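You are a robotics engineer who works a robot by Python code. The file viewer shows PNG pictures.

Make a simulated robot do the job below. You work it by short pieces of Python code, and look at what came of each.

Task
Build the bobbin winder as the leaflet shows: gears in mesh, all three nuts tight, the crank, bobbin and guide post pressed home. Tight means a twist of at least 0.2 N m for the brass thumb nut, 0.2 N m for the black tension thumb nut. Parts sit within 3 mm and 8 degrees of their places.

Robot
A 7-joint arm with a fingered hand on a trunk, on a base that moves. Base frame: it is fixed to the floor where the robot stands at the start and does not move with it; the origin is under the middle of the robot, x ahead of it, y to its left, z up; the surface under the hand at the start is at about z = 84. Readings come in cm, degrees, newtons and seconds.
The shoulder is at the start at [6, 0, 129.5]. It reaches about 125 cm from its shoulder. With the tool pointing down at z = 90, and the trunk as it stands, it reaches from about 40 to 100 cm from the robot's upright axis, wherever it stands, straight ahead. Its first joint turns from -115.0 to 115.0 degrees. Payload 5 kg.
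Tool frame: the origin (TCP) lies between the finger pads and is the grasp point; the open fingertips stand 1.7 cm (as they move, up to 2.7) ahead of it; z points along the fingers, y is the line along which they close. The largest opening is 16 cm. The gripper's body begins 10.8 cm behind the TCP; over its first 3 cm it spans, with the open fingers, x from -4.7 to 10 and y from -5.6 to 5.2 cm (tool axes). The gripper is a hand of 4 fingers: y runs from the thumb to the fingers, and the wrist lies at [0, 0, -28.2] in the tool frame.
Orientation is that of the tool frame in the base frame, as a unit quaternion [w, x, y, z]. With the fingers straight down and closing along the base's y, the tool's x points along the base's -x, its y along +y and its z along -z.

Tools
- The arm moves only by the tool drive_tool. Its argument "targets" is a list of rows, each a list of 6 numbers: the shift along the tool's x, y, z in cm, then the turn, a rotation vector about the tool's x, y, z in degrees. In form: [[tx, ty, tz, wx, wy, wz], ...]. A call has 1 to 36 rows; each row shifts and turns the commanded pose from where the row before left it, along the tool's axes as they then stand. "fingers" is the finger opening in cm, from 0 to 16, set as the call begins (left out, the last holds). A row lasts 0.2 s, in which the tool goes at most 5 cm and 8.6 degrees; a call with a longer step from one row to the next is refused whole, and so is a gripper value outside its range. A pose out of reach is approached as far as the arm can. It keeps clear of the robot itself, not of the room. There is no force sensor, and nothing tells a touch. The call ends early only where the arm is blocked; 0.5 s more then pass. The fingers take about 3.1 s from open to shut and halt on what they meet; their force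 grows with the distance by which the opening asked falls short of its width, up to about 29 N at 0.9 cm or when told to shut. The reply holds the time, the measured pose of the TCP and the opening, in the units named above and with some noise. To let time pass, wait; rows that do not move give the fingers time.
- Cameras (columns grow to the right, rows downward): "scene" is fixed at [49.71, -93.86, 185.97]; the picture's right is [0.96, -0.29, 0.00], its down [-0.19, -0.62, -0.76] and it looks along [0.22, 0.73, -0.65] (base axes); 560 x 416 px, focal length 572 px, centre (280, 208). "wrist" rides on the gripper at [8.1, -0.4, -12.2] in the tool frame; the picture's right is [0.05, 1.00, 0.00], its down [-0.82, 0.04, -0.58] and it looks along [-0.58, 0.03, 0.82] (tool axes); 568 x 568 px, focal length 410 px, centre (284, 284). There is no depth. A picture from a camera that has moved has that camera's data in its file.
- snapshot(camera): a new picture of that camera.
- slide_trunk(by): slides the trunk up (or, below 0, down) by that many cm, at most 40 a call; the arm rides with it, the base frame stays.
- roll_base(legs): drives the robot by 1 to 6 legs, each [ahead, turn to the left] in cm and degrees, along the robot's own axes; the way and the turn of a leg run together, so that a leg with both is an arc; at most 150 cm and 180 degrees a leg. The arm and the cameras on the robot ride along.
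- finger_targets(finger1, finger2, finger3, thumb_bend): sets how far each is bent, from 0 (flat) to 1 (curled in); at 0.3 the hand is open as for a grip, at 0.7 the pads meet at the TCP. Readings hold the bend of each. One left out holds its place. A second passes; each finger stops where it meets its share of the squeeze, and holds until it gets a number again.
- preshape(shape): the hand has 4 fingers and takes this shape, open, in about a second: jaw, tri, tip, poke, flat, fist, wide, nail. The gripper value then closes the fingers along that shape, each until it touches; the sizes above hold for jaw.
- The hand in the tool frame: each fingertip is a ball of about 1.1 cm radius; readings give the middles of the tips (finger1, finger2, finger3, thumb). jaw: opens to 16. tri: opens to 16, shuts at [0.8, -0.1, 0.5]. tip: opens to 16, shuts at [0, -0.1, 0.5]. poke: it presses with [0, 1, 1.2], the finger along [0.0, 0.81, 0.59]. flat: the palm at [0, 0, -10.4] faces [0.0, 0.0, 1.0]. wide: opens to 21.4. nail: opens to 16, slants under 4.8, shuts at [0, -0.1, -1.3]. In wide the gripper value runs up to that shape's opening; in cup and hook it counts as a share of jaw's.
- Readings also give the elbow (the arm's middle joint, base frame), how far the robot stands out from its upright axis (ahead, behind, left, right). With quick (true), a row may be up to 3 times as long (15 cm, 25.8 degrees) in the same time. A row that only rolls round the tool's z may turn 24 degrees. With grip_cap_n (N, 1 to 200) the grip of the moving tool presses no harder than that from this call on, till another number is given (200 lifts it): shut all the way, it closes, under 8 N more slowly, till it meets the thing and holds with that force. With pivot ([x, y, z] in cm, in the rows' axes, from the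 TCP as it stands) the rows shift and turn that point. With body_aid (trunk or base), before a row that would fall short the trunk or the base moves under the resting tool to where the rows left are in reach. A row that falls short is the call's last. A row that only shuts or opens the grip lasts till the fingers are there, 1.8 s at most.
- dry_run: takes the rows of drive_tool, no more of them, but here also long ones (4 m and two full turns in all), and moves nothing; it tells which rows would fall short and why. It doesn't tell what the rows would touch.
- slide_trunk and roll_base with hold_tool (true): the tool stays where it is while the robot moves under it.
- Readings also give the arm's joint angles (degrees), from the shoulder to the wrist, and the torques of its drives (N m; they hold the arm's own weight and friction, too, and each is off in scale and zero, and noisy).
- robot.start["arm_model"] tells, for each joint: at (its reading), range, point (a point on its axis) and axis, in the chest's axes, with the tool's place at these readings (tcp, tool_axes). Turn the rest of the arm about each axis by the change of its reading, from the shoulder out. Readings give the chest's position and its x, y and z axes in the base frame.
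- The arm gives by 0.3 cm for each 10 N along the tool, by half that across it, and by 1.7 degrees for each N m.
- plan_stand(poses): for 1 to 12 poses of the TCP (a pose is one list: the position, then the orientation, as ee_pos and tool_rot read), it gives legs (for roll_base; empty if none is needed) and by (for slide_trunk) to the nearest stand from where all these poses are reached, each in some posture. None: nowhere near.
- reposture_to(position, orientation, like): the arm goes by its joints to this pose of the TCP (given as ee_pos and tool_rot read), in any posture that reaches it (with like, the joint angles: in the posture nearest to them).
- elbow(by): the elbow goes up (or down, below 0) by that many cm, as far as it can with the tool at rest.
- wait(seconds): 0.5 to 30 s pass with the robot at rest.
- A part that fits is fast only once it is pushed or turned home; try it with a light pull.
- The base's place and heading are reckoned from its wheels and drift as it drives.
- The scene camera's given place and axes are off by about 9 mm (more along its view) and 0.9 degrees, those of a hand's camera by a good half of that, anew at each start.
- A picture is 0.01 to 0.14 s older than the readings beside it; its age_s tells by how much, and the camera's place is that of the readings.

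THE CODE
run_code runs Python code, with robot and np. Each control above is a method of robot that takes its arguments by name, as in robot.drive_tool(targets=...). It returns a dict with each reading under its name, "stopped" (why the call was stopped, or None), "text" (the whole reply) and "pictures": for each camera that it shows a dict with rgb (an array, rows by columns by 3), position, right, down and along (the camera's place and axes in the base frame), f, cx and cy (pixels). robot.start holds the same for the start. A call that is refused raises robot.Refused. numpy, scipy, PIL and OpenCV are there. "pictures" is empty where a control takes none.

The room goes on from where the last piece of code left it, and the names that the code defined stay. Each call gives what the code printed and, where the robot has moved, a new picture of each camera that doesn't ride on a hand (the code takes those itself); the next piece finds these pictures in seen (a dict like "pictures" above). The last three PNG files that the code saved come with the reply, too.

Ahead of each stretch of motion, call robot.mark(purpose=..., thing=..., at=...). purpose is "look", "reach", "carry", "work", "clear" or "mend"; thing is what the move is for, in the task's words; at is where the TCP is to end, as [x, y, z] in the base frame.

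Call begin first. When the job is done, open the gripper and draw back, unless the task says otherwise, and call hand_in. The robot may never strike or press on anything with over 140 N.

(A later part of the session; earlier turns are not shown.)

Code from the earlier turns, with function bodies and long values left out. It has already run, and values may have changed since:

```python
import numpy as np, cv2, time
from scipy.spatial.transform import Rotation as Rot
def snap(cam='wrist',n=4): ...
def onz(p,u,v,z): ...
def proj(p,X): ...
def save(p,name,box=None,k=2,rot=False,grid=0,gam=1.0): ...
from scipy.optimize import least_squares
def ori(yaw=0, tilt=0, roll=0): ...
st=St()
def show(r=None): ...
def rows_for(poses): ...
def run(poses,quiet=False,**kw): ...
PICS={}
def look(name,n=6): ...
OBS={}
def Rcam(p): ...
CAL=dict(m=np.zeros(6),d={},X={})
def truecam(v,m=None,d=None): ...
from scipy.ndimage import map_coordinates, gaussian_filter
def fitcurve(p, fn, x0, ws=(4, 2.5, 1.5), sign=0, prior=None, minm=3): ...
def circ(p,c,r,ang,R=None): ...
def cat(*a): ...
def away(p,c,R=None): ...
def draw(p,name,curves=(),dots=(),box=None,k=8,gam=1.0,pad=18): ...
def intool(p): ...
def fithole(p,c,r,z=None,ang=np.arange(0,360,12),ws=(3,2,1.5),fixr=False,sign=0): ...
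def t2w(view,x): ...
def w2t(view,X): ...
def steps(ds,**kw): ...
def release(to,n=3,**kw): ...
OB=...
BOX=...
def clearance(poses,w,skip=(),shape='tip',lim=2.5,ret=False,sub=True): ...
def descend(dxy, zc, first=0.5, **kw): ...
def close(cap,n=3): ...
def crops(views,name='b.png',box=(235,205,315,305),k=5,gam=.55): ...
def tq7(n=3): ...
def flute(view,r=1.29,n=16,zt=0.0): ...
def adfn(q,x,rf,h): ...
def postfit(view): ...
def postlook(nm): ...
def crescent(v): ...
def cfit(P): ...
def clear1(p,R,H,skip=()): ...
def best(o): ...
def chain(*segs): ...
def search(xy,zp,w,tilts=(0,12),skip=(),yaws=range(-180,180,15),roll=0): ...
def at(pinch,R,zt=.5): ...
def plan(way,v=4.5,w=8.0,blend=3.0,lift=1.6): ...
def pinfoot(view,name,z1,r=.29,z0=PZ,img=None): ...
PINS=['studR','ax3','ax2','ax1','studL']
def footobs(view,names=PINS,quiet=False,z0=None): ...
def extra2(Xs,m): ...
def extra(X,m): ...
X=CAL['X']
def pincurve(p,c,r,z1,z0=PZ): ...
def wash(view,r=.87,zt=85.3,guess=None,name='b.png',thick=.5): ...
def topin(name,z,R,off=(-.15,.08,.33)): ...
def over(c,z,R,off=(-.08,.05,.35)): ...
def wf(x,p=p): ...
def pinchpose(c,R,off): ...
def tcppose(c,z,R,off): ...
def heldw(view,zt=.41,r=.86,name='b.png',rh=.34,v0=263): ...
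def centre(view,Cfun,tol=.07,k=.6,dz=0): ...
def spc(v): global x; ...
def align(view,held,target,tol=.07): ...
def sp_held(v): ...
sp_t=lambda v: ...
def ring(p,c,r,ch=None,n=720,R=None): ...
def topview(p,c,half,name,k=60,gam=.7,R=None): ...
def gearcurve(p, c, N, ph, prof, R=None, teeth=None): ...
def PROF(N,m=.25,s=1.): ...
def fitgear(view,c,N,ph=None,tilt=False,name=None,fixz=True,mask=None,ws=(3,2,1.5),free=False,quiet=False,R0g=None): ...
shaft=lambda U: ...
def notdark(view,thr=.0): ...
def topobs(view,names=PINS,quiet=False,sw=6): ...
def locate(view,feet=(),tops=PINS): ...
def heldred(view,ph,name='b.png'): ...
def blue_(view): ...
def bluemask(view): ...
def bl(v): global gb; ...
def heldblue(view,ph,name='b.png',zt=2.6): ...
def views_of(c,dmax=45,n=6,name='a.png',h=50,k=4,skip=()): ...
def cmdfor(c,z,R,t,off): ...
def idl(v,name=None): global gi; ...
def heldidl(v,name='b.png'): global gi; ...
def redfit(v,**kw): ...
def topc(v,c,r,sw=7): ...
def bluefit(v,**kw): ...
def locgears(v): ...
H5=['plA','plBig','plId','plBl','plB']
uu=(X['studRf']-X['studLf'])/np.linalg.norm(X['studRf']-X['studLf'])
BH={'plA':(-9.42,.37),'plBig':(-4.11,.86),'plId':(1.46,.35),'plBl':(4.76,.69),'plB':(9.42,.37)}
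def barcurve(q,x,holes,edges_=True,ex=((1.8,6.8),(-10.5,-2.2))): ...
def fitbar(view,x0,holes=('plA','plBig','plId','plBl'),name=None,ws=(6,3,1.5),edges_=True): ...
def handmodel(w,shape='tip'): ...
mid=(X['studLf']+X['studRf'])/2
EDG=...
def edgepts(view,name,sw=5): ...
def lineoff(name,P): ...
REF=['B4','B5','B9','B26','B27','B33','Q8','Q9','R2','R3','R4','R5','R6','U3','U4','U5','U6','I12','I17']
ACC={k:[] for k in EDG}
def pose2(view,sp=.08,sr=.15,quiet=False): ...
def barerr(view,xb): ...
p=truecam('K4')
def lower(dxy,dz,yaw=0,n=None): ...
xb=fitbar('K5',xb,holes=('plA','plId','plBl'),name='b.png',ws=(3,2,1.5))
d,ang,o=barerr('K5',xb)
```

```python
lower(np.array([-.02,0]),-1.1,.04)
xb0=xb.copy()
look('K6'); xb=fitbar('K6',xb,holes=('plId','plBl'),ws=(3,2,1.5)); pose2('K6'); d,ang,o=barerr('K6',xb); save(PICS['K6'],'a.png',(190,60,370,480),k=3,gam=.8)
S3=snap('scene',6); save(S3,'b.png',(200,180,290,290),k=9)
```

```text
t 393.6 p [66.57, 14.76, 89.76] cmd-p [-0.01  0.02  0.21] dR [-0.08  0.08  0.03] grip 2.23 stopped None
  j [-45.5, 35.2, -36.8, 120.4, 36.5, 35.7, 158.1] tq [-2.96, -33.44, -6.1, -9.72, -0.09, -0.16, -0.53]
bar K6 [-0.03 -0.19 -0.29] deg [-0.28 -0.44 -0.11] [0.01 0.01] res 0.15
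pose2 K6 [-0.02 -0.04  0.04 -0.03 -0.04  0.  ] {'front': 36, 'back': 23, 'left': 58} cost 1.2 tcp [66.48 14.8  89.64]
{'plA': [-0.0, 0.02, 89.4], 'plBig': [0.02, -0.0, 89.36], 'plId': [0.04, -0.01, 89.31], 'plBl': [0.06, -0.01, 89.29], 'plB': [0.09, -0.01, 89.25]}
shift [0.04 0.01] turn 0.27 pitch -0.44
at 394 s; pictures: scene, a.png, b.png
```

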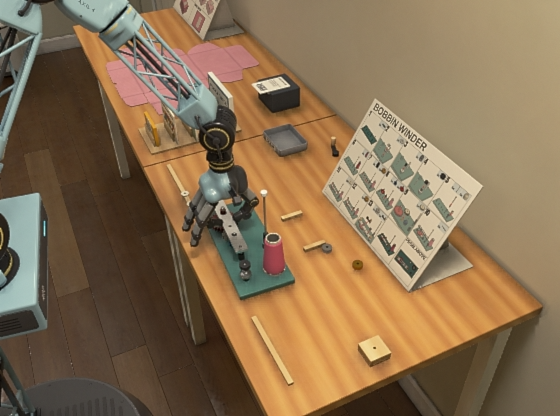

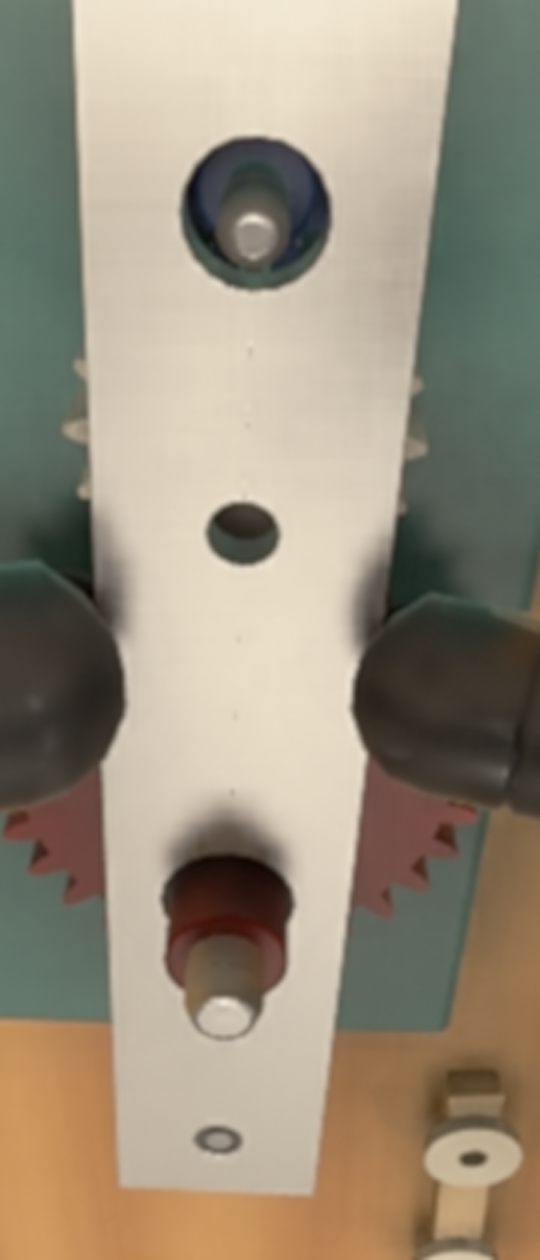

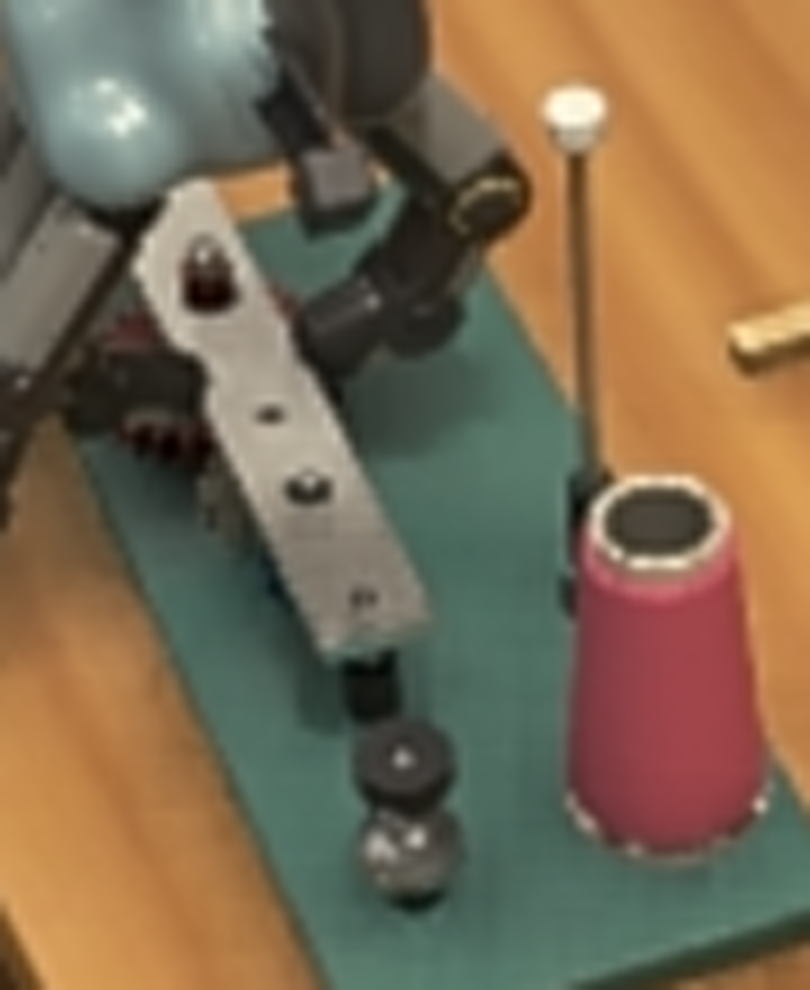

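```python
lower(np.array([.02,0]),-.85,.04)
look('K7',4); xb=fitbar('K7',xb,holes=('plId',),ws=(3,2,1.5)); pose2('K7'); d,ang,o=barerr('K7',xb)
assert abs(np.degrees(xb[4]-xb0[4]))<1 and st.cp[2]-st.p[2]>.1
lower(np.zeros(2),-(o['plId'][2]-87.84)+.02)
look('K8',4); xb=fitbar('K8',xb,holes=('plId',),ws=(3,2,1.5)); pose2('K8'); d,ang,o=barerr('K8',xb); save(PICS['K8'],'a.png',(190,60,370,500),k=3,gam=.8)
```

```text
t 394.5 p [66.58, 14.84, 88.88] cmd-p [ 0.   -0.06  0.24] dR [-0.16 -0.01  0.23] grip 2.23 stopped None
  j [-45.0, 36.0, -36.1, 120.4, 37.2, 35.0, 157.5] tq [-3.78, -34.63, -5.13, -9.52, -0.09, -0.14, -0.54]
bar K7 [-0.   -0.19 -0.39] deg [-0.31 -0.38 -0.11] [0.03 0.  ] res 0.09
pose2 K7 [ 0.03  0.02  0.01 -0.04 -0.03 -0.07] {'front': 34, 'back': 20, 'left': 59} cost 1.2 tcp [66.5  14.82 88.85]
{'plA': [-0.02, 0.03, 88.7], 'plBig': [-0.0, 0.01, 88.67], 'plId': [0.02, 0.0, 88.63], 'plBl': [0.04, -0.0, 88.6], 'plB': [0.07, 0.0, 88.57]}
shift [0.02 0.02] turn 0.28 pitch -0.41
t 395.4 p [66.6, 14.67, 88.08] cmd-p [-0.02  0.11  0.28] dR [-0.08  0.08  0.23] grip 2.23 stopped None
  j [-44.4, 36.6, -35.4, 120.5, 37.9, 34.3, 156.9] tq [-2.65, -33.59, -5.19, -9.51, -0.03, -0.26, -0.71]
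bar K8 [ 0.   -0.19 -0.4 ] deg [-0.53 -0.42 -0.11] [ 0.03 -0.  ] res 0.1
pose2 K8 [-0.07 -0.01 -0.04  0.01 -0.03 -0.02] {'front': 35, 'back': 20, 'left': 61} cost 1.3 tcp [66.53 14.76 88.12]
{'plA': [-0.05, 0.1, 87.99], 'plBig': [-0.03, 0.08, 87.95], 'plId': [-0.0, 0.07, 87.91], 'plBl': [0.01, 0.07, 87.89], 'plB': [0.04, 0.07, 87.86]}
shift [-0.01  0.09] turn 0.27 pitch -0.41
at 395 s; pictures: scene, a.png
```

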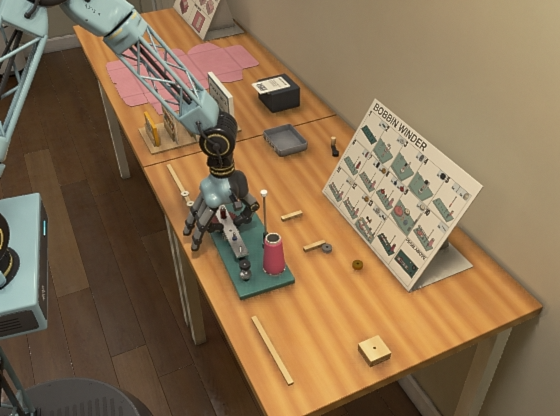

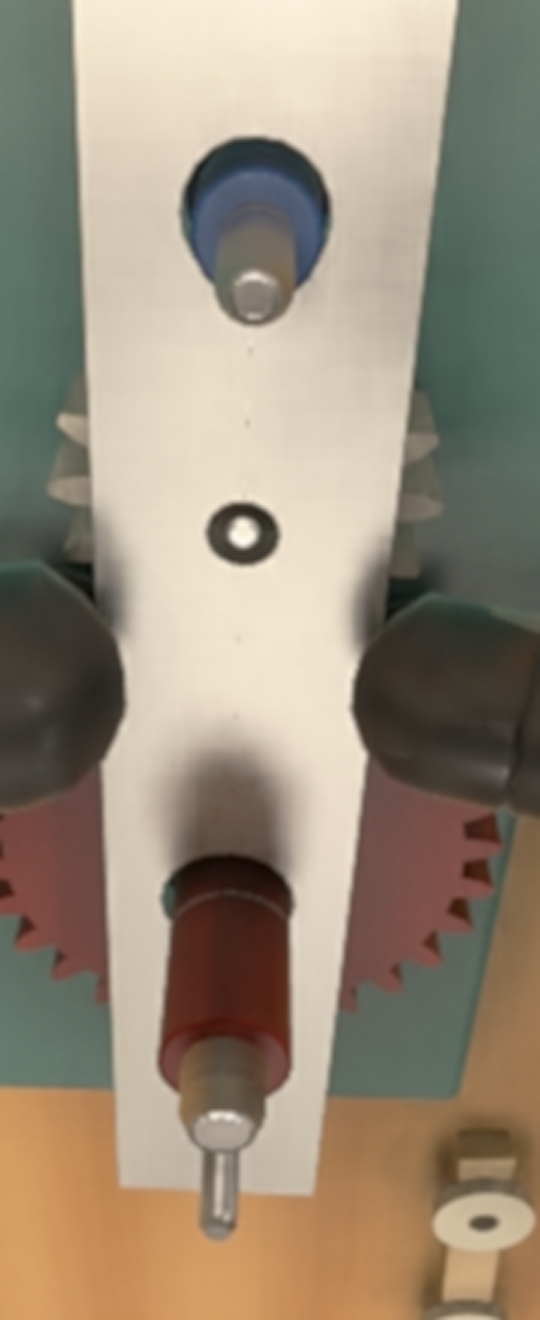

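```python
robot.mark(purpose='clear',thing='bridge plate',at=(st.cp+[0,0,5]).tolist())
release(3.4,2)
look('K9',5); xb=fitbar('K9',xb,holes=('plId',),ws=(3,2,1.5)); pose2('K9'); d,ang,o=barerr('K9',xb)
BOX['bridge']=(mid[:2].tolist(),[1.6,10.8],5.3,88.42); OB['red']=(*X['ax1f'][:2],.73,91.8)
def searchn(xy,z,w,tilts=(0,),skip=(),yaws=range(-180,180,15),roll=0):
    H=handmodel(w,'nail')
    for t in tilts:
        out=[]
        for y in yaws:
            o=clear1(np.r_[xy[:2],z],ori(y,t,roll),H,skip=list(skip)+['plate','table']); b=best(o); out.append(f'{y}:{b[0]}'+('' if b[0]>1.5 else f'({b[1][:5]})'))
        print(' tilt',t,' '.join(out))
sk=['bridge','spR','spL','idlerG','blueG','redG','ax1','ax2','ax3','w1','w2','w3']
print('studR'); searchn(X['studRf'],88.6,2.4,tilts=(-10,0,10),skip=sk+['studR'],yaws=list(range(-280,-250,5))+list(range(-140,-100,10))+list(range(-80,-10,10)))
print('studL'); searchn(X['studLf'],88.6,2.4,skip=sk+['studL'],yaws=range(-285,0,15))
for n in ('ww1','ww2'): print(n); searchn(X[n],84.9,2.8,skip=[n,'strip'],yaws=range(-285,0,15))
```

```text
bar K9 [-0.04 -0.21 -0.35] deg [-0.09 -0.25 -0.14] [ 0.03 -0.  ] res 0.07
pose2 K9 [-0.07  0.05  0.02  0.01  0.02  0.03] {'front': 34, 'back': 19, 'left': 61} cost 1.2 tcp [66.5  14.67 88.1 ]
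{'plA': [-0.03, 0.14, 87.9], 'plBig': [-0.01, 0.12, 87.88], 'plId': [0.01, 0.11, 87.85], 'plBl': [0.03, 0.11, 87.83], 'plB': [0.05, 0.11, 87.81]}
shift [0.01 0.13] turn 0.24 pitch -0.27
studR
 tilt -10 -280:-0.1(knob) -275:-0.2(post) -270:-0.7(post) -265:-1.3(post) -260:-1.6(post) -255:-1.2(post) -140:-2.8(cone2) -130:-1.5(cone2) -120:-2.0(cone1) -110:-2.9(cone2) -80:-0.8(post) -70:-0.9(post) -60:-1.0(post) -50:-0.2(post) -40:-1.2(post) -30:-1.3(knob) -20:-2.0(knob)
 tilt 0 -280:-0.1(knob) -275:0.1(knob) -270:0.2(post) -265:-0.4(post) -260:-1.0(post) -255:-1.4(post) -140:-2.2(cone2) -130:-1.7(cone2) -120:-2.3(cone2) -110:-3.2(cone2) -80:-0.7(post) -70:-1.1(post) -60:-0.2(post) -50:-1.4(post) -40:-0.7(post) -30:-0.2(knob) -20:-0.6(tnut)
 tilt 10 -280:-0.4(cone2) -275:0.0(cone2) -270:0.5(cone2) -265:0.4(post) -260:-0.1(post) -255:-0.7(post) -140:-2.0(knob) -130:-2.2(knob) -120:-2.9(cone2) -110:-2.8(cone2) -80:-1.2(post) -70:-0.4(post) -60:-1.4(post) -50:-0.5(post) -40:0.7(post) -30:0.6(tnut) -20:-0.2(tnut)
studL
 tilt 0 -285:2.1 -270:3.6 -255:3.6 -240:3.0 -225:2.2 -210:1.1(red) -195:-0.2(red) -180:-1.6(red) -165:-1.2(red) -150:0.2(red) -135:1.4(red) -120:2.5 -105:3.2 -90:3.8 -75:3.5 -60:2.9 -45:2.0 -30:0.9(red) -15:-0.4(red)
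ww1
 tilt 0 -285:2.3 -270:3.0 -255:3.1 -240:2.4 -225:1.7 -210:0.9(ww2) -195:0.2(ww2) -180:-1.0(redG) -165:-2.4(redG) -150:-2.0(bridg) -135:-2.6(bridg) -120:-2.8(bridg) -105:-1.0(bridg) -90:1.2(bridg) -75:3.1 -60:2.5 -45:1.9 -30:1.1(ww2) -15:0.3(ww2)
ww2
 tilt 0 -285:2.3 -270:3.0 -255:3.1 -240:2.5 -225:1.9 -210:1.1(ww1) -195:0.3(ww1) -180:0.0(ww1) -165:-1.7(bridg) -150:0.0(bridg) -135:-1.4(bridg) -120:0.6(bridg) -105:2.4 -90:3.0 -75:3.1 -60:2.4 -45:1.7 -30:0.9(ww1) -15:0.2(ww1)
at 397 s; pictures: scene
```

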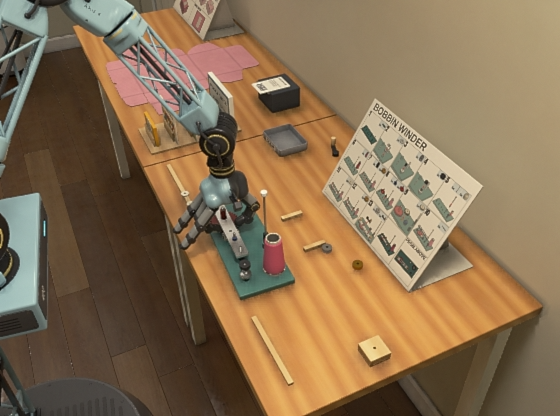

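```python
for ro in (0,-4,-7):
    print('roll',ro); searchn(X['studRf'],88.7,2.2,tilts=(0,4,8),skip=sk+['studR'],yaws=range(-282,-262,3),roll=ro)
for v in ('B30','R1','R6','Q12','K8'):
    p=truecam(v)
    for n in ('ww1','ww2'):
        uv=proj(p,X[n])
        if (uv>40).all() and (uv<528).all():
            C,rr,E,res=fithole(p,X[n],.33,ws=(4,2,1.5)); C2,r2,E,res2=fithole(p,C,1.1,ws=(4,2,1.5),ang=away(p,C,None)+np.arange(-80,81,8)); print(v,n,C,round(rr,3),round(res,2),C2,round(r2,3))
```

```text
roll 0
 tilt 0 -282:-0.1(knob) -279:-0.0(knob) -276:0.1(knob) -273:0.2(knob) -270:0.2(post) -267:-0.2(post) -264:-0.5(post)
 tilt 4 -282:-0.1(cone2) -279:0.2(cone2) -276:0.4(knob) -273:0.4(knob) -270:0.4(knob) -267:0.2(post) -264:-0.2(post)
 tilt 8 -282:-0.5(cone2) -279:-0.1(cone2) -276:0.2(cone2) -273:0.5(cone2) -270:0.7(knob) -267:0.5(post) -264:0.2(post)
roll -4
 tilt 0 -282:0.3(cone2) -279:0.6(cone2) -276:0.9(post) -273:0.6(post) -270:0.2(post) -267:-0.1(post) -264:-0.4(post)
 tilt 4 -282:-0.0(cone2) -279:0.3(cone2) -276:0.6(cone2) -273:0.9(cone2) -270:0.6(post) -267:0.3(post) -264:-0.0(post)
 tilt 8 -282:-0.4(cone2) -279:-0.1(cone2) -276:0.2(cone2) -273:0.5(cone2) -270:0.8(cone2) -267:0.7(post) -264:0.3(post)
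roll -7
 tilt 0 -282:0.4(cone2) -279:0.7(cone2) -276:0.9(post) -273:0.6(post) -270:0.3(post) -267:0.1(post) -264:-0.2(post)
 tilt 4 -282:0.0(cone2) -279:0.3(cone2) -276:0.6(cone2) -273:0.9(cone2) -270:0.7(post) -267:0.4(post) -264:0.1(post)
 tilt 8 -282:-0.3(cone2) -279:-0.0(cone2) -276:0.2(cone2) -273:0.5(cone2) -270:0.8(cone2) -267:0.8(post) -264:0.5(post)
B30 ww2 [58.81 36.13 85.22] 0.339 0.05 [58.81 36.13 85.22] 1.089
R1 ww2 [58.77 36.12 85.22] 0.338 0.05 [58.76 36.12 85.22] 1.087
R6 ww1 [59.43 31.3  85.22] 0.308 0.04 [59.42 31.32 85.22] 1.103
R6 ww2 [58.67 36.29 85.22] 0.294 0.07 [58.67 36.32 85.22] 1.1
Q12 ww1 [59.38 31.36 85.22] 0.318 0.04 [59.38 31.37 85.22] 1.1
Q12 ww2 [58.64 36.34 85.22] 0.308 0.05 [58.63 36.36 85.22] 1.102
K8 ww1 [59.43 31.27 85.22] 0.302 0.03 [59.42 31.31 85.22] 1.091
K8 ww2 [58.68 36.24 85.22] 0.291 0.06 [58.67 36.29 85.22] 1.091
at 397 s; pictures: none, as the robot has not moved
```

```python
WW=[np.array([59.45,31.22,85.28]),np.array([58.75,36.13,85.28])]
Rw=ori(-240,2,-1.5); p0=st.cp.copy()
def ncmd(c,z,R,off=(-.05,.05,.33)): return np.r_[c[:2],z]-R.apply([0,-.15,0])+np.array(off)
way=[(p0+[0,0,4.2],None),(np.array([61,21,93.]),ori(-255,1,-1)),(ncmd(WW[0],90.,Rw),Rw),(ncmd(WW[0],86.5,Rw),Rw)]
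ps=plan(way,v=3.2,lift=0,blend=1.5); clearance(ps,3.2,shape='nail',lim=2.5); print(len(ps)); print(robot.dry_run(targets=rows_for(ps))['text'])
assert clearance(ps[1:],3.2,shape='nail',lim=2.5,ret=True)[0][0][0]>.7
robot.mark(purpose='reach',thing='white washer',at=[59.45,31.22,84.9])
run(ps,fingers=2.9)
look('V1'); C=wash('V1',r=1.09,zt=85.28,guess=WW[0]); print(t2w('V1',[0,-.15,0])); save(PICS['V1'],'a.png',k=2,gam=.8)
```

```text
clear 10 [('table', 0.85, 'idle', 9), ('red', 1.14, 'ttip', 2), ('bridge', 1.78, 'ttip', 0), ('ww1', 2.09, 'ftip', 9), ('idlerG', 2.43, 'ttip', 0)]
10
every row is in reach
fingertips at the last pose, as now bent (base frame): [[50.1, 22.3, 87.4], [56.9, 29.7, 87.6], [47.1, 27.5, 87.6], [61.9, 32.5, 88.0]]
t 399.5 p [59.28, 31.15, 86.39] cmd-p [-0.01  0.05  0.44] dR [ 0.24 -0.07  0.23] grip 2.84 stopped None
  j [-55.5, 35.7, -26.6, 121.2, 36.3, 29.4, 151.3] tq [-3.39, -35.84, -3.87, -8.9, 0.04, -0.18, -0.67]
washer V1 [59.52 31.21 85.28] 1.087 res 0.06 tool [ 0.27 -0.19  1.05] pinch [59.31 31.38 85.83]
[59.35 31.39 86.33]
at 400 s; pictures: scene, b.png, a.png
```

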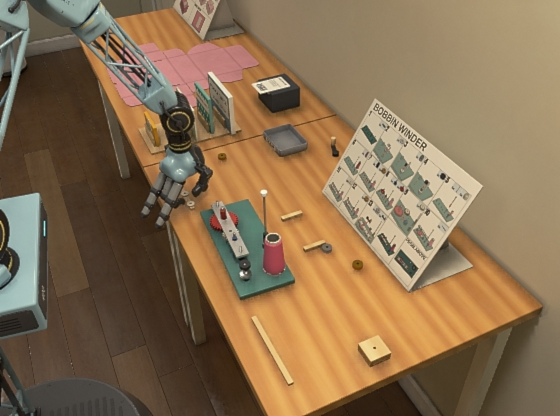

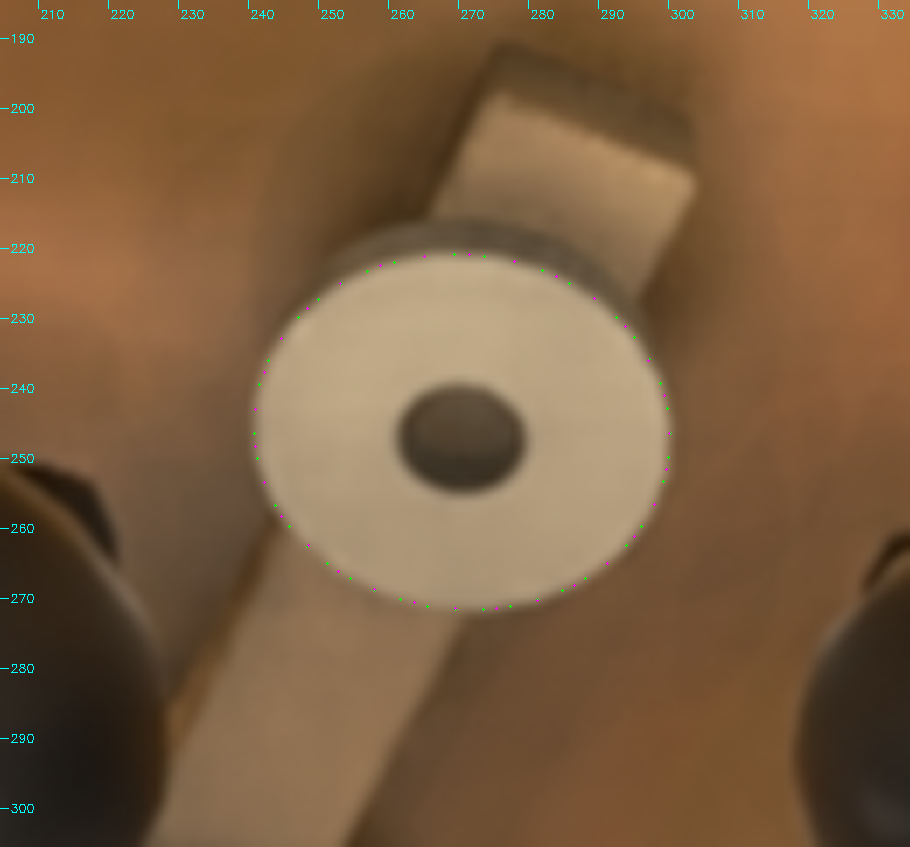

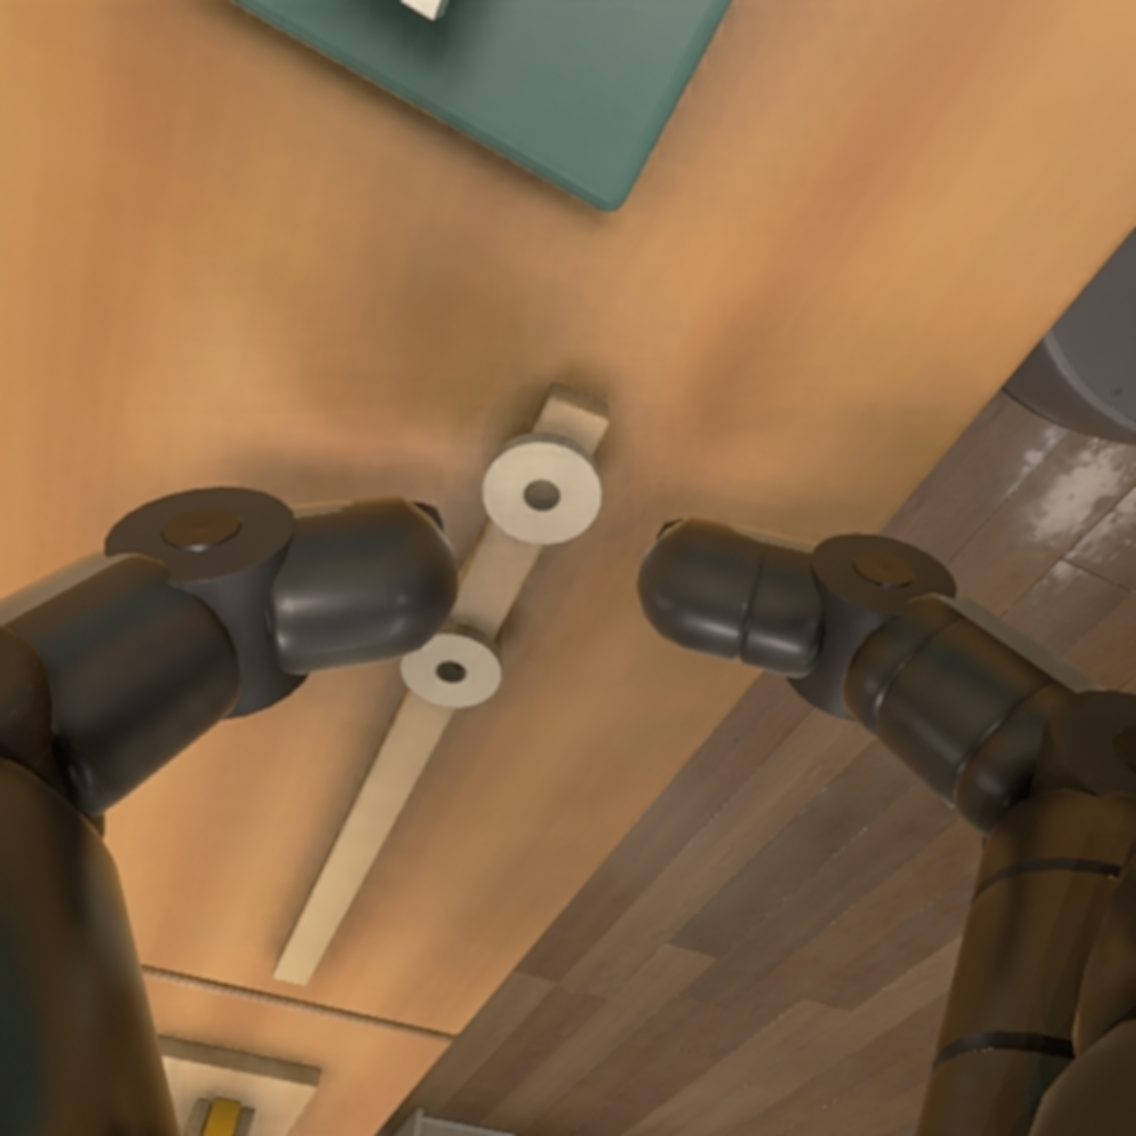

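```python
def wtool(v,guess,r=1.088,name='b.png',full=True):
    # washer top in the tool frame, depth from its size; it is taken to lie level
    q=intool(PICS[v]); Rl=(Rcam(truecam(v))*Rcam(q).inv()).inv()
    ang=np.arange(0,360,8) if full else None
    if not full:
        a0=np.degrees(np.arctan2(*Rl.inv().apply([1,0,0])[1::-1])); ang=a0+np.r_[np.arange(-50,51,5),180+np.arange(-35,36,5)]
    fn=lambda x:cat(circ(q,x,r,ang,Rl),circ(q,x,.338,np.arange(0,360,20),Rl))
    x,E,res=fitcurve(q,fn,guess,ws=(7,3,1.5),prior=lambda x:[(x[2]-guess[2])*3]); print('washer',v,'tool',x,'res',round(res,2),'world',t2w(v,x))
    if name: draw(q,name,[fn(x)[0]],[E],k=7,pad=40,gam=.8)
    return x
t=wtool('V1',w2t('V1',C),name=None); W=t2w('V1',t); pc=t2w('V1',[0,-.15,0])
descend((W-pc)[:2]*.65,st.cp[2]-(pc[2]-W[2])-.2)
look('V2',4); t=wtool('V2',[0,-.15,-.2])
if abs(t[0])>.15 or abs(t[2]+.2)>.07:
    steps([st.cR.apply([t[0]*.6,0,(t[2]+.2)*.9])],quiet=True); look('V2',4); t=wtool('V2',[0,-.15,-.2])
assert abs(t[0])<.2 and abs(t[2]+.2)<.1
r=close(5,1); show(); print(r['fingertips'])
steps([[0,0,.4],[0,0,.6]],quiet=True)
look('V3',3); wt=wtool('V3',t,full=False,name='c.png')
```

```text
washer V1 tool [ 0.26 -0.19  1.06] res 0.08 world [59.52 31.22 85.26]
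t 400.4 p [59.55, 31.13, 85.24] cmd-p [-0.17 -0.04  0.32] dR [0.04 0.05 0.13] grip 2.84 stopped None
  j [-54.3, 36.9, -25.5, 121.0, 37.3, 28.3, 150.1] tq [-3.65, -36.35, -3.78, -9.14, 0.03, -0.15, -0.58]
washer V2 tool [ 0.03 -0.05 -0.08] res 0.08 world [59.46 31.08 85.39]
washer V2 tool [ 0.03 -0.2  -0.18] res 0.07 world [59.53 31.23 85.39]
t 402.8 p [59.34, 31.1, 85.15] cmd-p [ 0.05 -0.02  0.3 ] dR [0.04 0.05 0.13] grip 0.01 stopped None
  j [-54.2, 36.9, -25.4, 121.2, 37.4, 28.1, 149.9] tq [-2.43, -34.68, -3.65, -9.09, -0.01, -0.12, -0.53]
[[3.02, 12.12, -1.1], [0.05, 0.69, -1.16], [-3.03, 12.14, -1.27], [-0.06, -1.16, -1.36]]
washer V3 tool [-1.55 -0.42  2.46] res 0.62 world [58.88 32.86 83.75]
at 404 s; pictures: scene, b.png, c.png
```

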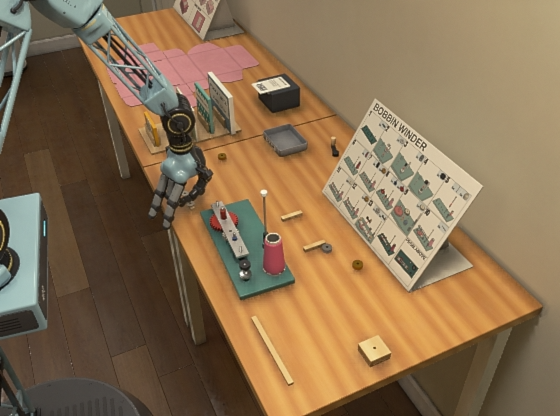

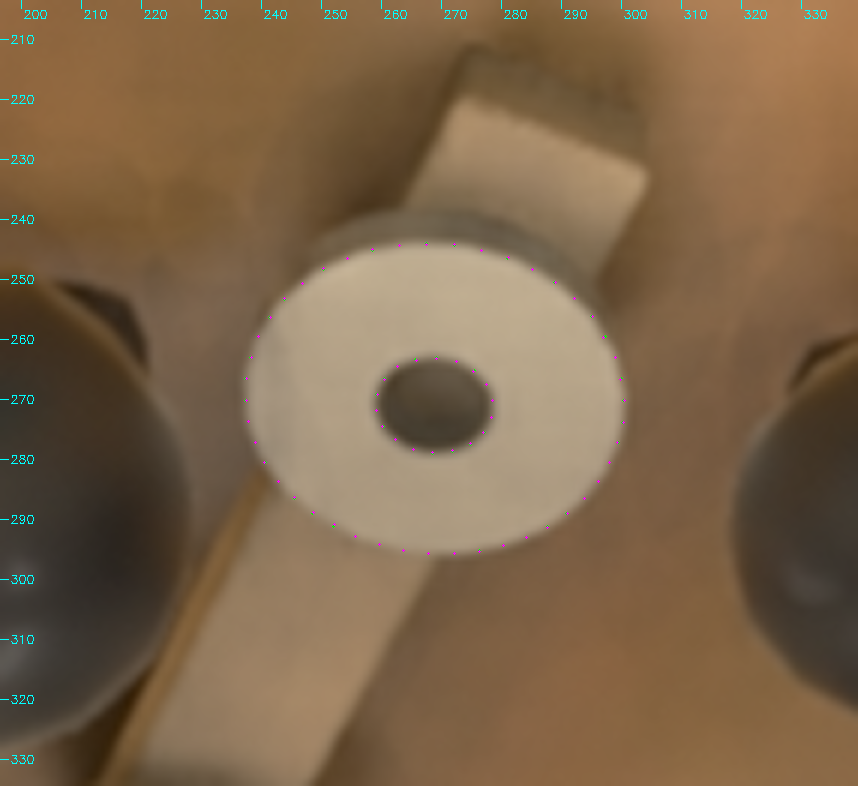

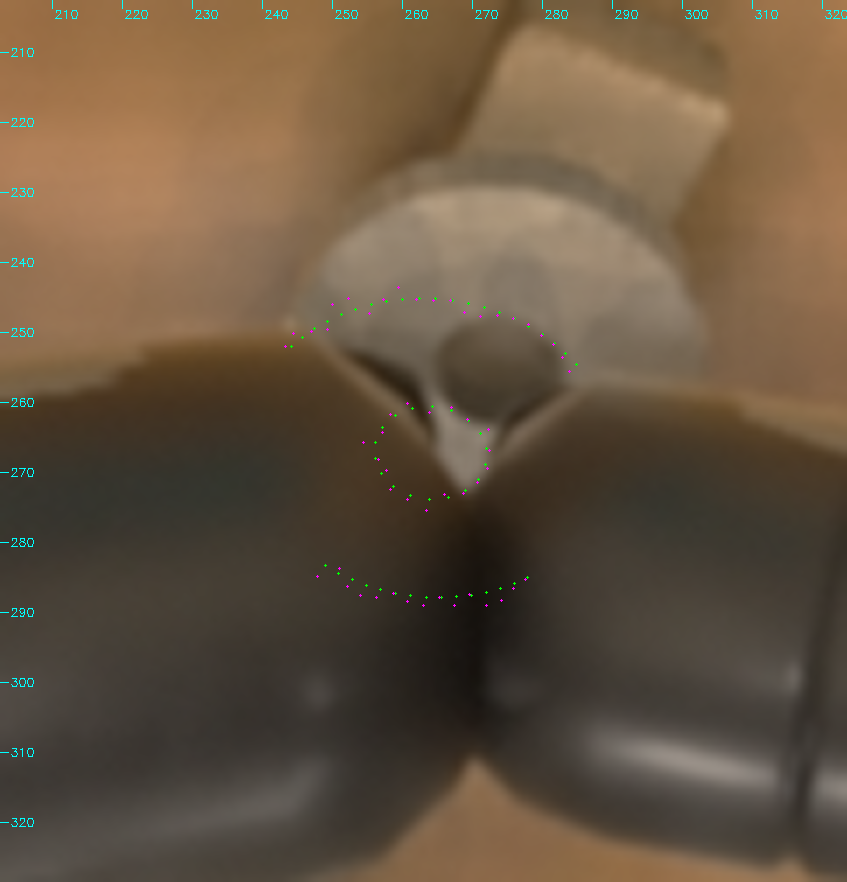

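```python
robot.mark(purpose='mend',thing='white washer',at=[59.45,31.22,84.85])
z_=st.cp[2]-1.0-.27
r=release(2.8,2)
while r['grip_width']<2.4: r=release(2.8,1)
look('V4',3); t=wtool('V4',[0,-.05,.85],name=None); W=t2w('V4',t); pc=t2w('V4',[0,-.15,0])
descend((W-pc)[:2]*.5,z_)
look('V5',4); t=wtool('V5',[0,-.15,-.45])
assert abs(t[0])<.2 and -.6<t[2]<-.33
r=close(5,1); show(); print(r['fingertips'])
look('V6',2)
assert r['grip_width']>.9
steps([[0,0,.4],[0,0,.6]],quiet=True)
look('V7',3); wt=wtool('V7',t,full=False,name='c.png'); print(st.r['grip_width'])
```

```text
washer V4 tool [ 0.11 -0.06  0.75] res 0.09 world [59.38 31.18 85.4 ]
t 406.2 p [59.47, 31.05, 84.79] cmd-p [-0.09 -0.03  0.39] dR [0.04 0.05 0.13] grip 2.69 stopped None
  j [-53.9, 37.2, -25.1, 121.2, 37.7, 27.8, 149.6] tq [-4.1, -36.83, -4.48, -9.04, -0.15, 0.05, -0.67]
washer V5 tool [-0.03 -0.15 -0.48] res 0.09 world [59.51 31.08 85.27]
t 407.7 p [59.49, 31.07, 84.8] cmd-p [-0.11 -0.05  0.38] dR [0.04 0.05 0.13] grip 1.13 stopped None
  j [-54.0, 37.2, -25.1, 121.2, 37.8, 27.8, 149.6] tq [-3.9, -35.84, -3.12, -8.84, 0.02, -0.22, -0.46]
[[3.02, 11.45, -0.71], [0.02, 1.47, -1.13], [-3.07, 11.6, -0.77], [0.03, -2.18, -1.36]]
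washer V7 tool [-0.   -0.2  -0.51] res 0.2 world [59.52 31.21 86.34]
1.14
at 409 s; pictures: scene, b.png, c.png
```

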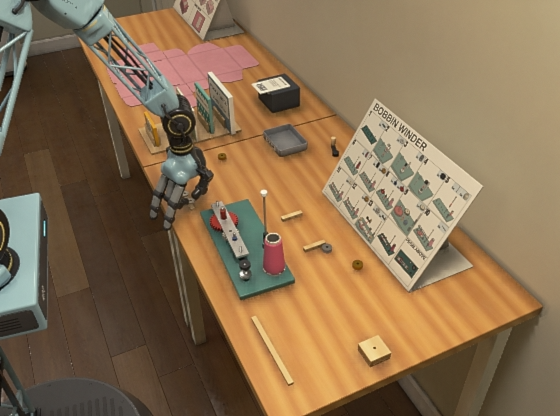

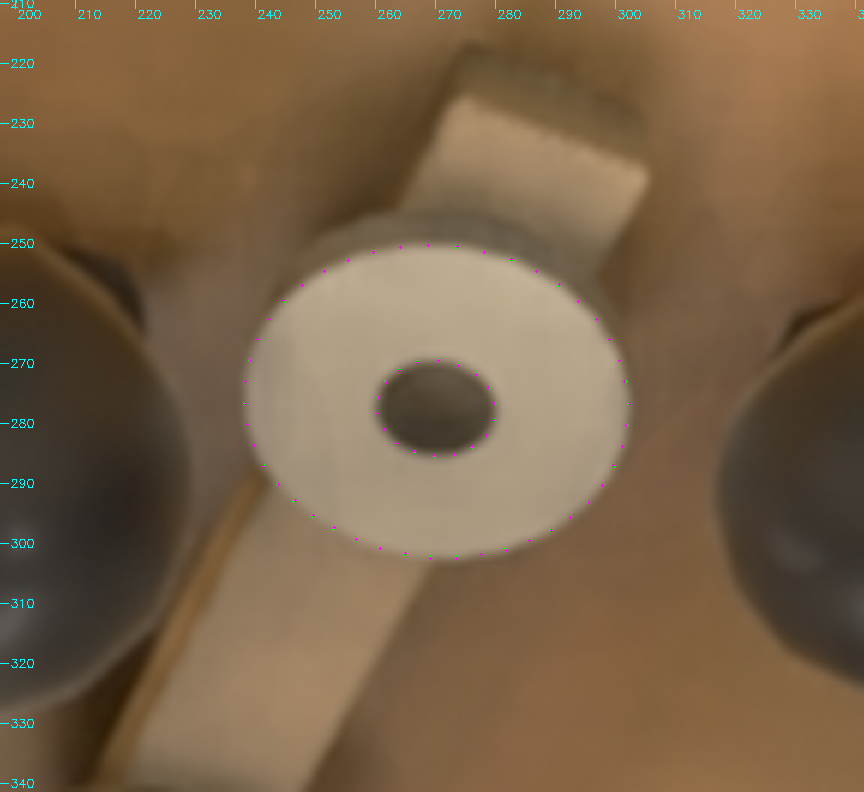

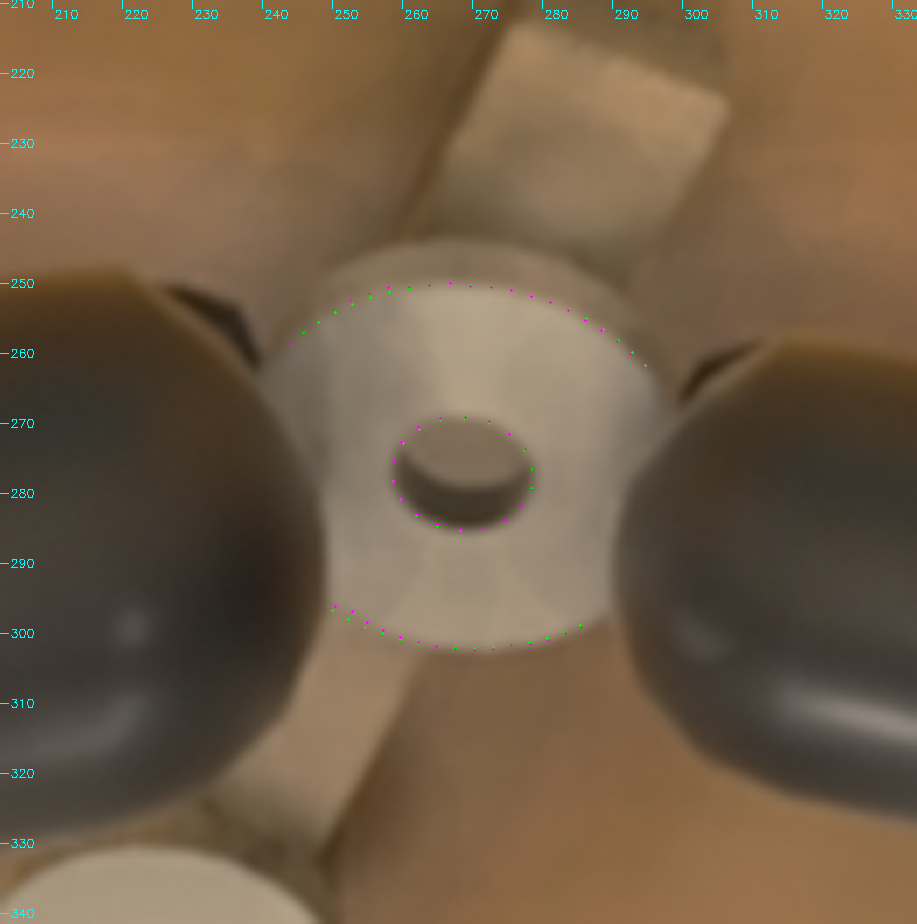

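```python
del OB['ww1']; Ra=ori(-274,2,-4)
e_=cmdfor(X['studRf'],90.95,Ra,wt,(-.05,.05,.34))
way=[(np.array([58.8,27,91.5]),None),(np.array([58.8,10,92.5]),Ra),(np.array([61,5.95,92.3]),Ra),(e_+[-1.2,.08,.7],Ra),(e_,Ra)]
ps=plan(way,v=3.6,lift=0,blend=1.5); clearance(ps,1.3,shape='nail',lim=2.5); print(len(ps)); print(robot.dry_run(targets=rows_for(ps))['text'])
assert clearance(ps,1.3,shape='nail',lim=2.5,ret=True)[0][0][0]>.6
robot.mark(purpose='carry',thing='white washer',at=[67.4,5.5,88.6])
run(ps)
look('V8'); locate('V8',tops=['studR','ax2','studL']); pose2('V8'); wt=wtool('V8',wt,full=False); W=t2w('V8',wt); d=X['studRf'][:2]-W[:2]; print('needed',d); save(PICS['V8'],'a.png',k=2,gam=.8)
```

```text
clear 11 [('post', 0.92, 'thumb', 10), ('knob', 1.32, 'body', 10), ('studR', 1.39, 'ttip', 10), ('cone2', 1.41, 'thumb', 10), ('table', 1.61, 'idle', 0), ('cone3', 1.7, 'thumb', 10), ('red', 2.02, 'ttip', 4), ('bridge', 2.39, 'ftip', 10), ('cone1', 2.46, 'ttip', 10)]
11
every row is in reach
fingertips at the last pose, as now bent (base frame): [[56.9, 3.2, 89.5], [65.8, 5.5, 91.6], [57.6, 9.2, 89.7], [69.4, 5.3, 91.9]]
t 411.3 p [67.28, 5.48, 90.52] cmd-p [0.09 0.06 0.25] dR [ 0.06 -0.18  0.15] grip 1.14 stopped None
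  j [-36.9, 32.5, -38.0, 124.6, 42.4, 31.5, 151.4] tq [-2.98, -31.42, -5.0, -9.22, 0.1, -0.27, -0.65]
tops V8 [('ax2', [-1.0, 0.7]), ('studL', [0.4, -4.0])]
pose V8 [-0.05 -0.17  0.05  0.61  0.06 -0.15] res [0.4, -0.9, -0.4, 1.1] tcp [67.25  5.42 90.52] cmd [67.37  5.54 90.77]
pose2 V8 [-0.03 -0.05  0.01  0.03  0.01  0.04] {'front': 47, 'back': 43, 'left': 57} cost 12.6 tcp [67.27  5.54 90.49]
washer V8 tool [ 0.08 -0.21 -0.61] res 0.14 world [67.43  5.43 91.11]
needed [0.15 0.04]
at 411 s; pictures: scene, b.png, a.png
```

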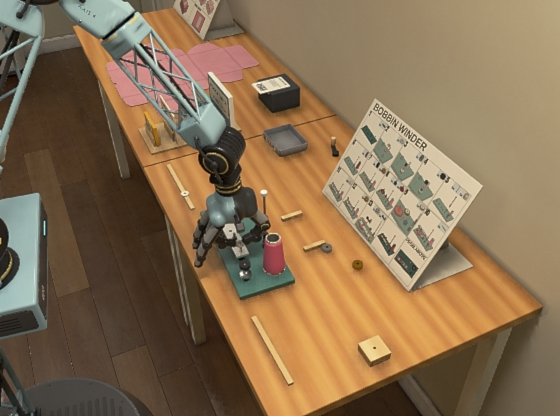

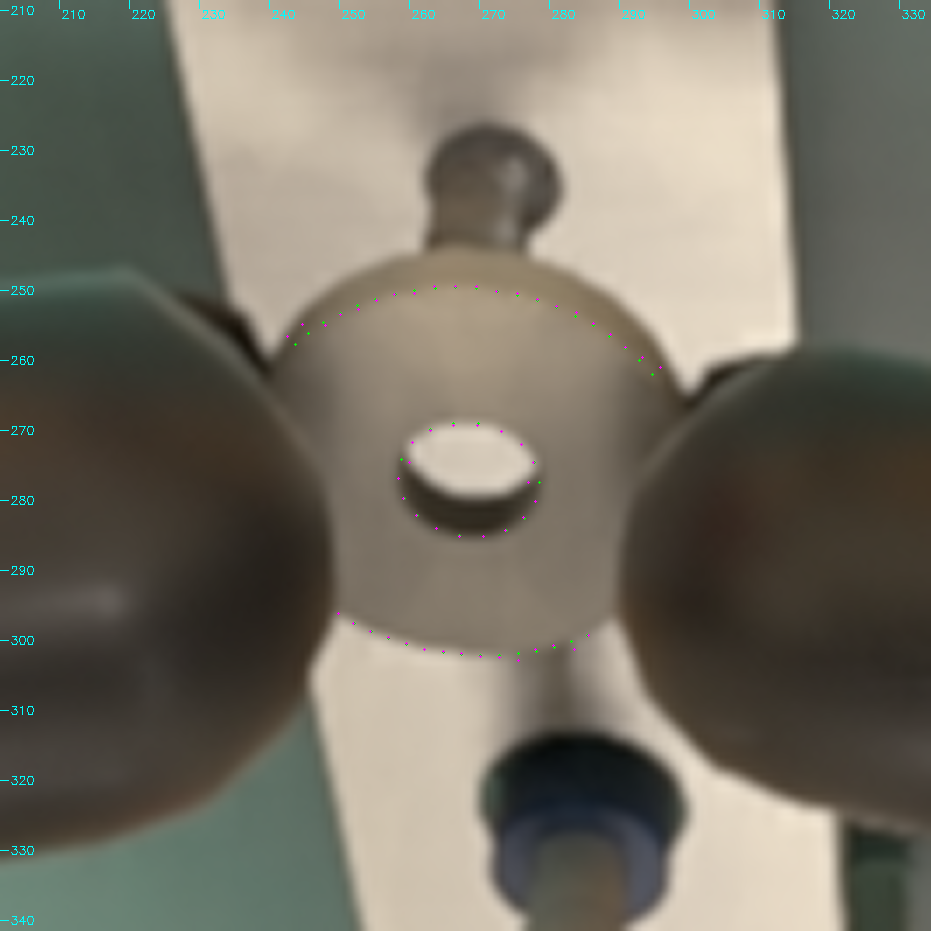

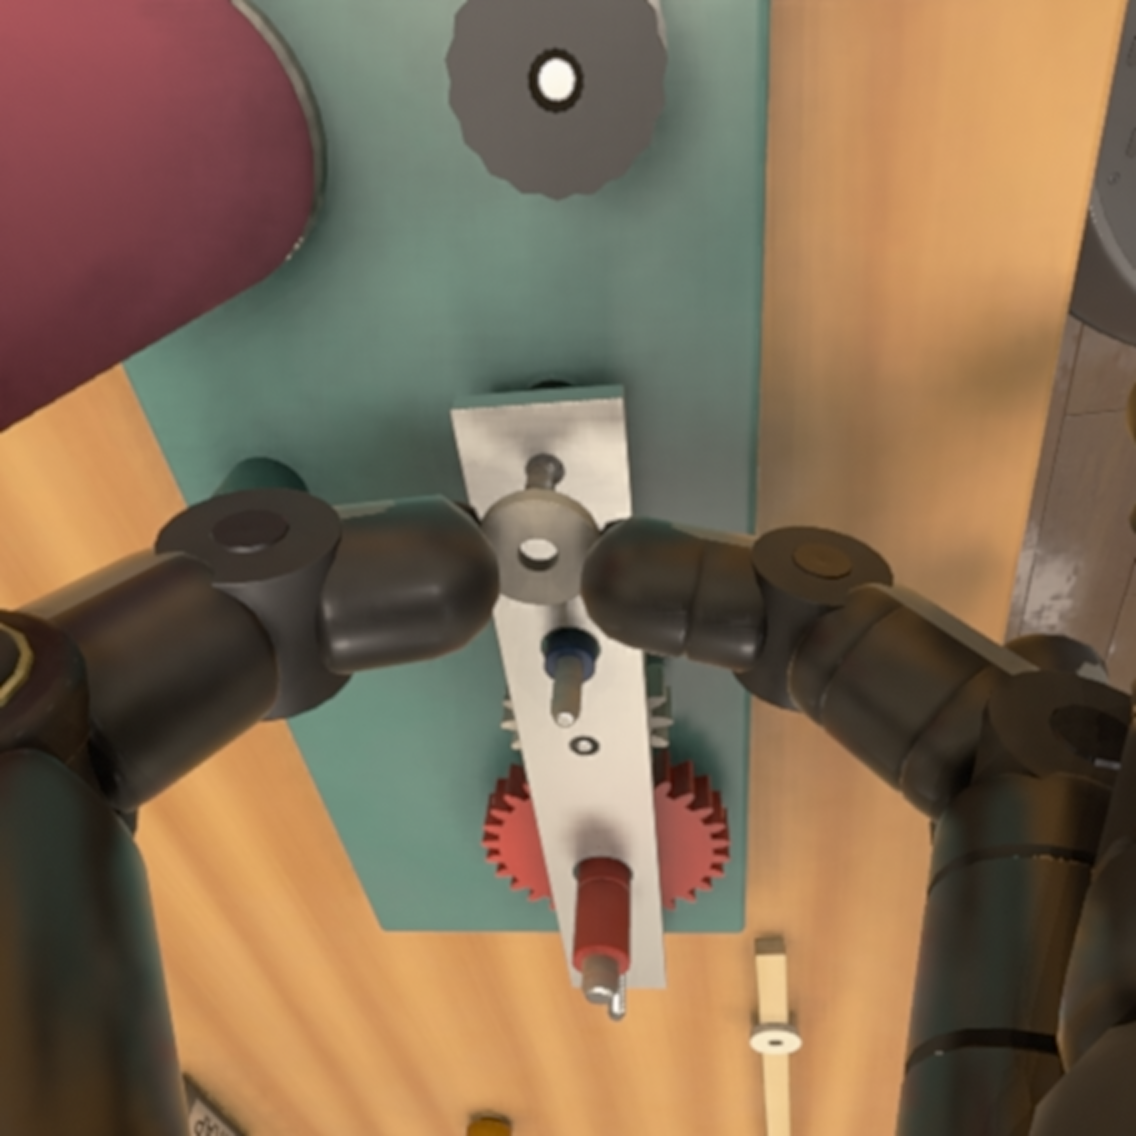

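```python
OBS.pop(('V8','studLt')); pose2('V8'); wt=np.array([-.01,-.21,-.49]); W=t2w('V8',wt); d=X['studRf'][:2]-W[:2]; print(W,d)
steps([np.r_[d*.55,-.25]],quiet=True)
look('V9',4); topobs('V9',['ax2']); pose2('V9'); W=t2w('V9',wt); d=X['studRf'][:2]-W[:2]; print(W,d)
assert np.linalg.norm(d)<.12
descend(d*.4,st.cp[2]-.85)
look('V10',3); crops(['V8','V9','V10'],'a.png',box=(225,215,315,335),k=4)
```

```text
pose2 V8 [-0.03 -0.05  0.01  0.04 -0.05  0.05] {'front': 49, 'back': 43, 'left': 61} cost 1.7 tcp [67.27  5.54 90.48]
[67.44  5.52 90.98] [ 0.14 -0.06]
tops V9 [('ax2', [-1.4, 1.7])]
pose2 V9 [-0.05 -0.1  -0.02  0.06 -0.04  0.06] {'front': 53, 'back': 43, 'left': 62} cost 2.5 tcp [67.39  5.42 90.24]
[67.56  5.4  90.74] [0.02 0.07]
t 412.6 p [67.38, 5.32, 89.31] cmd-p [0.08 0.22 0.36] dR [-0.01  0.06  0.15] grip 1.14 stopped None
  j [-35.7, 33.4, -36.6, 124.6, 43.8, 30.4, 150.0] tq [-2.96, -31.8, -3.86, -9.34, 0.0, -0.13, -0.65]
at 413 s; pictures: scene, a.png
```

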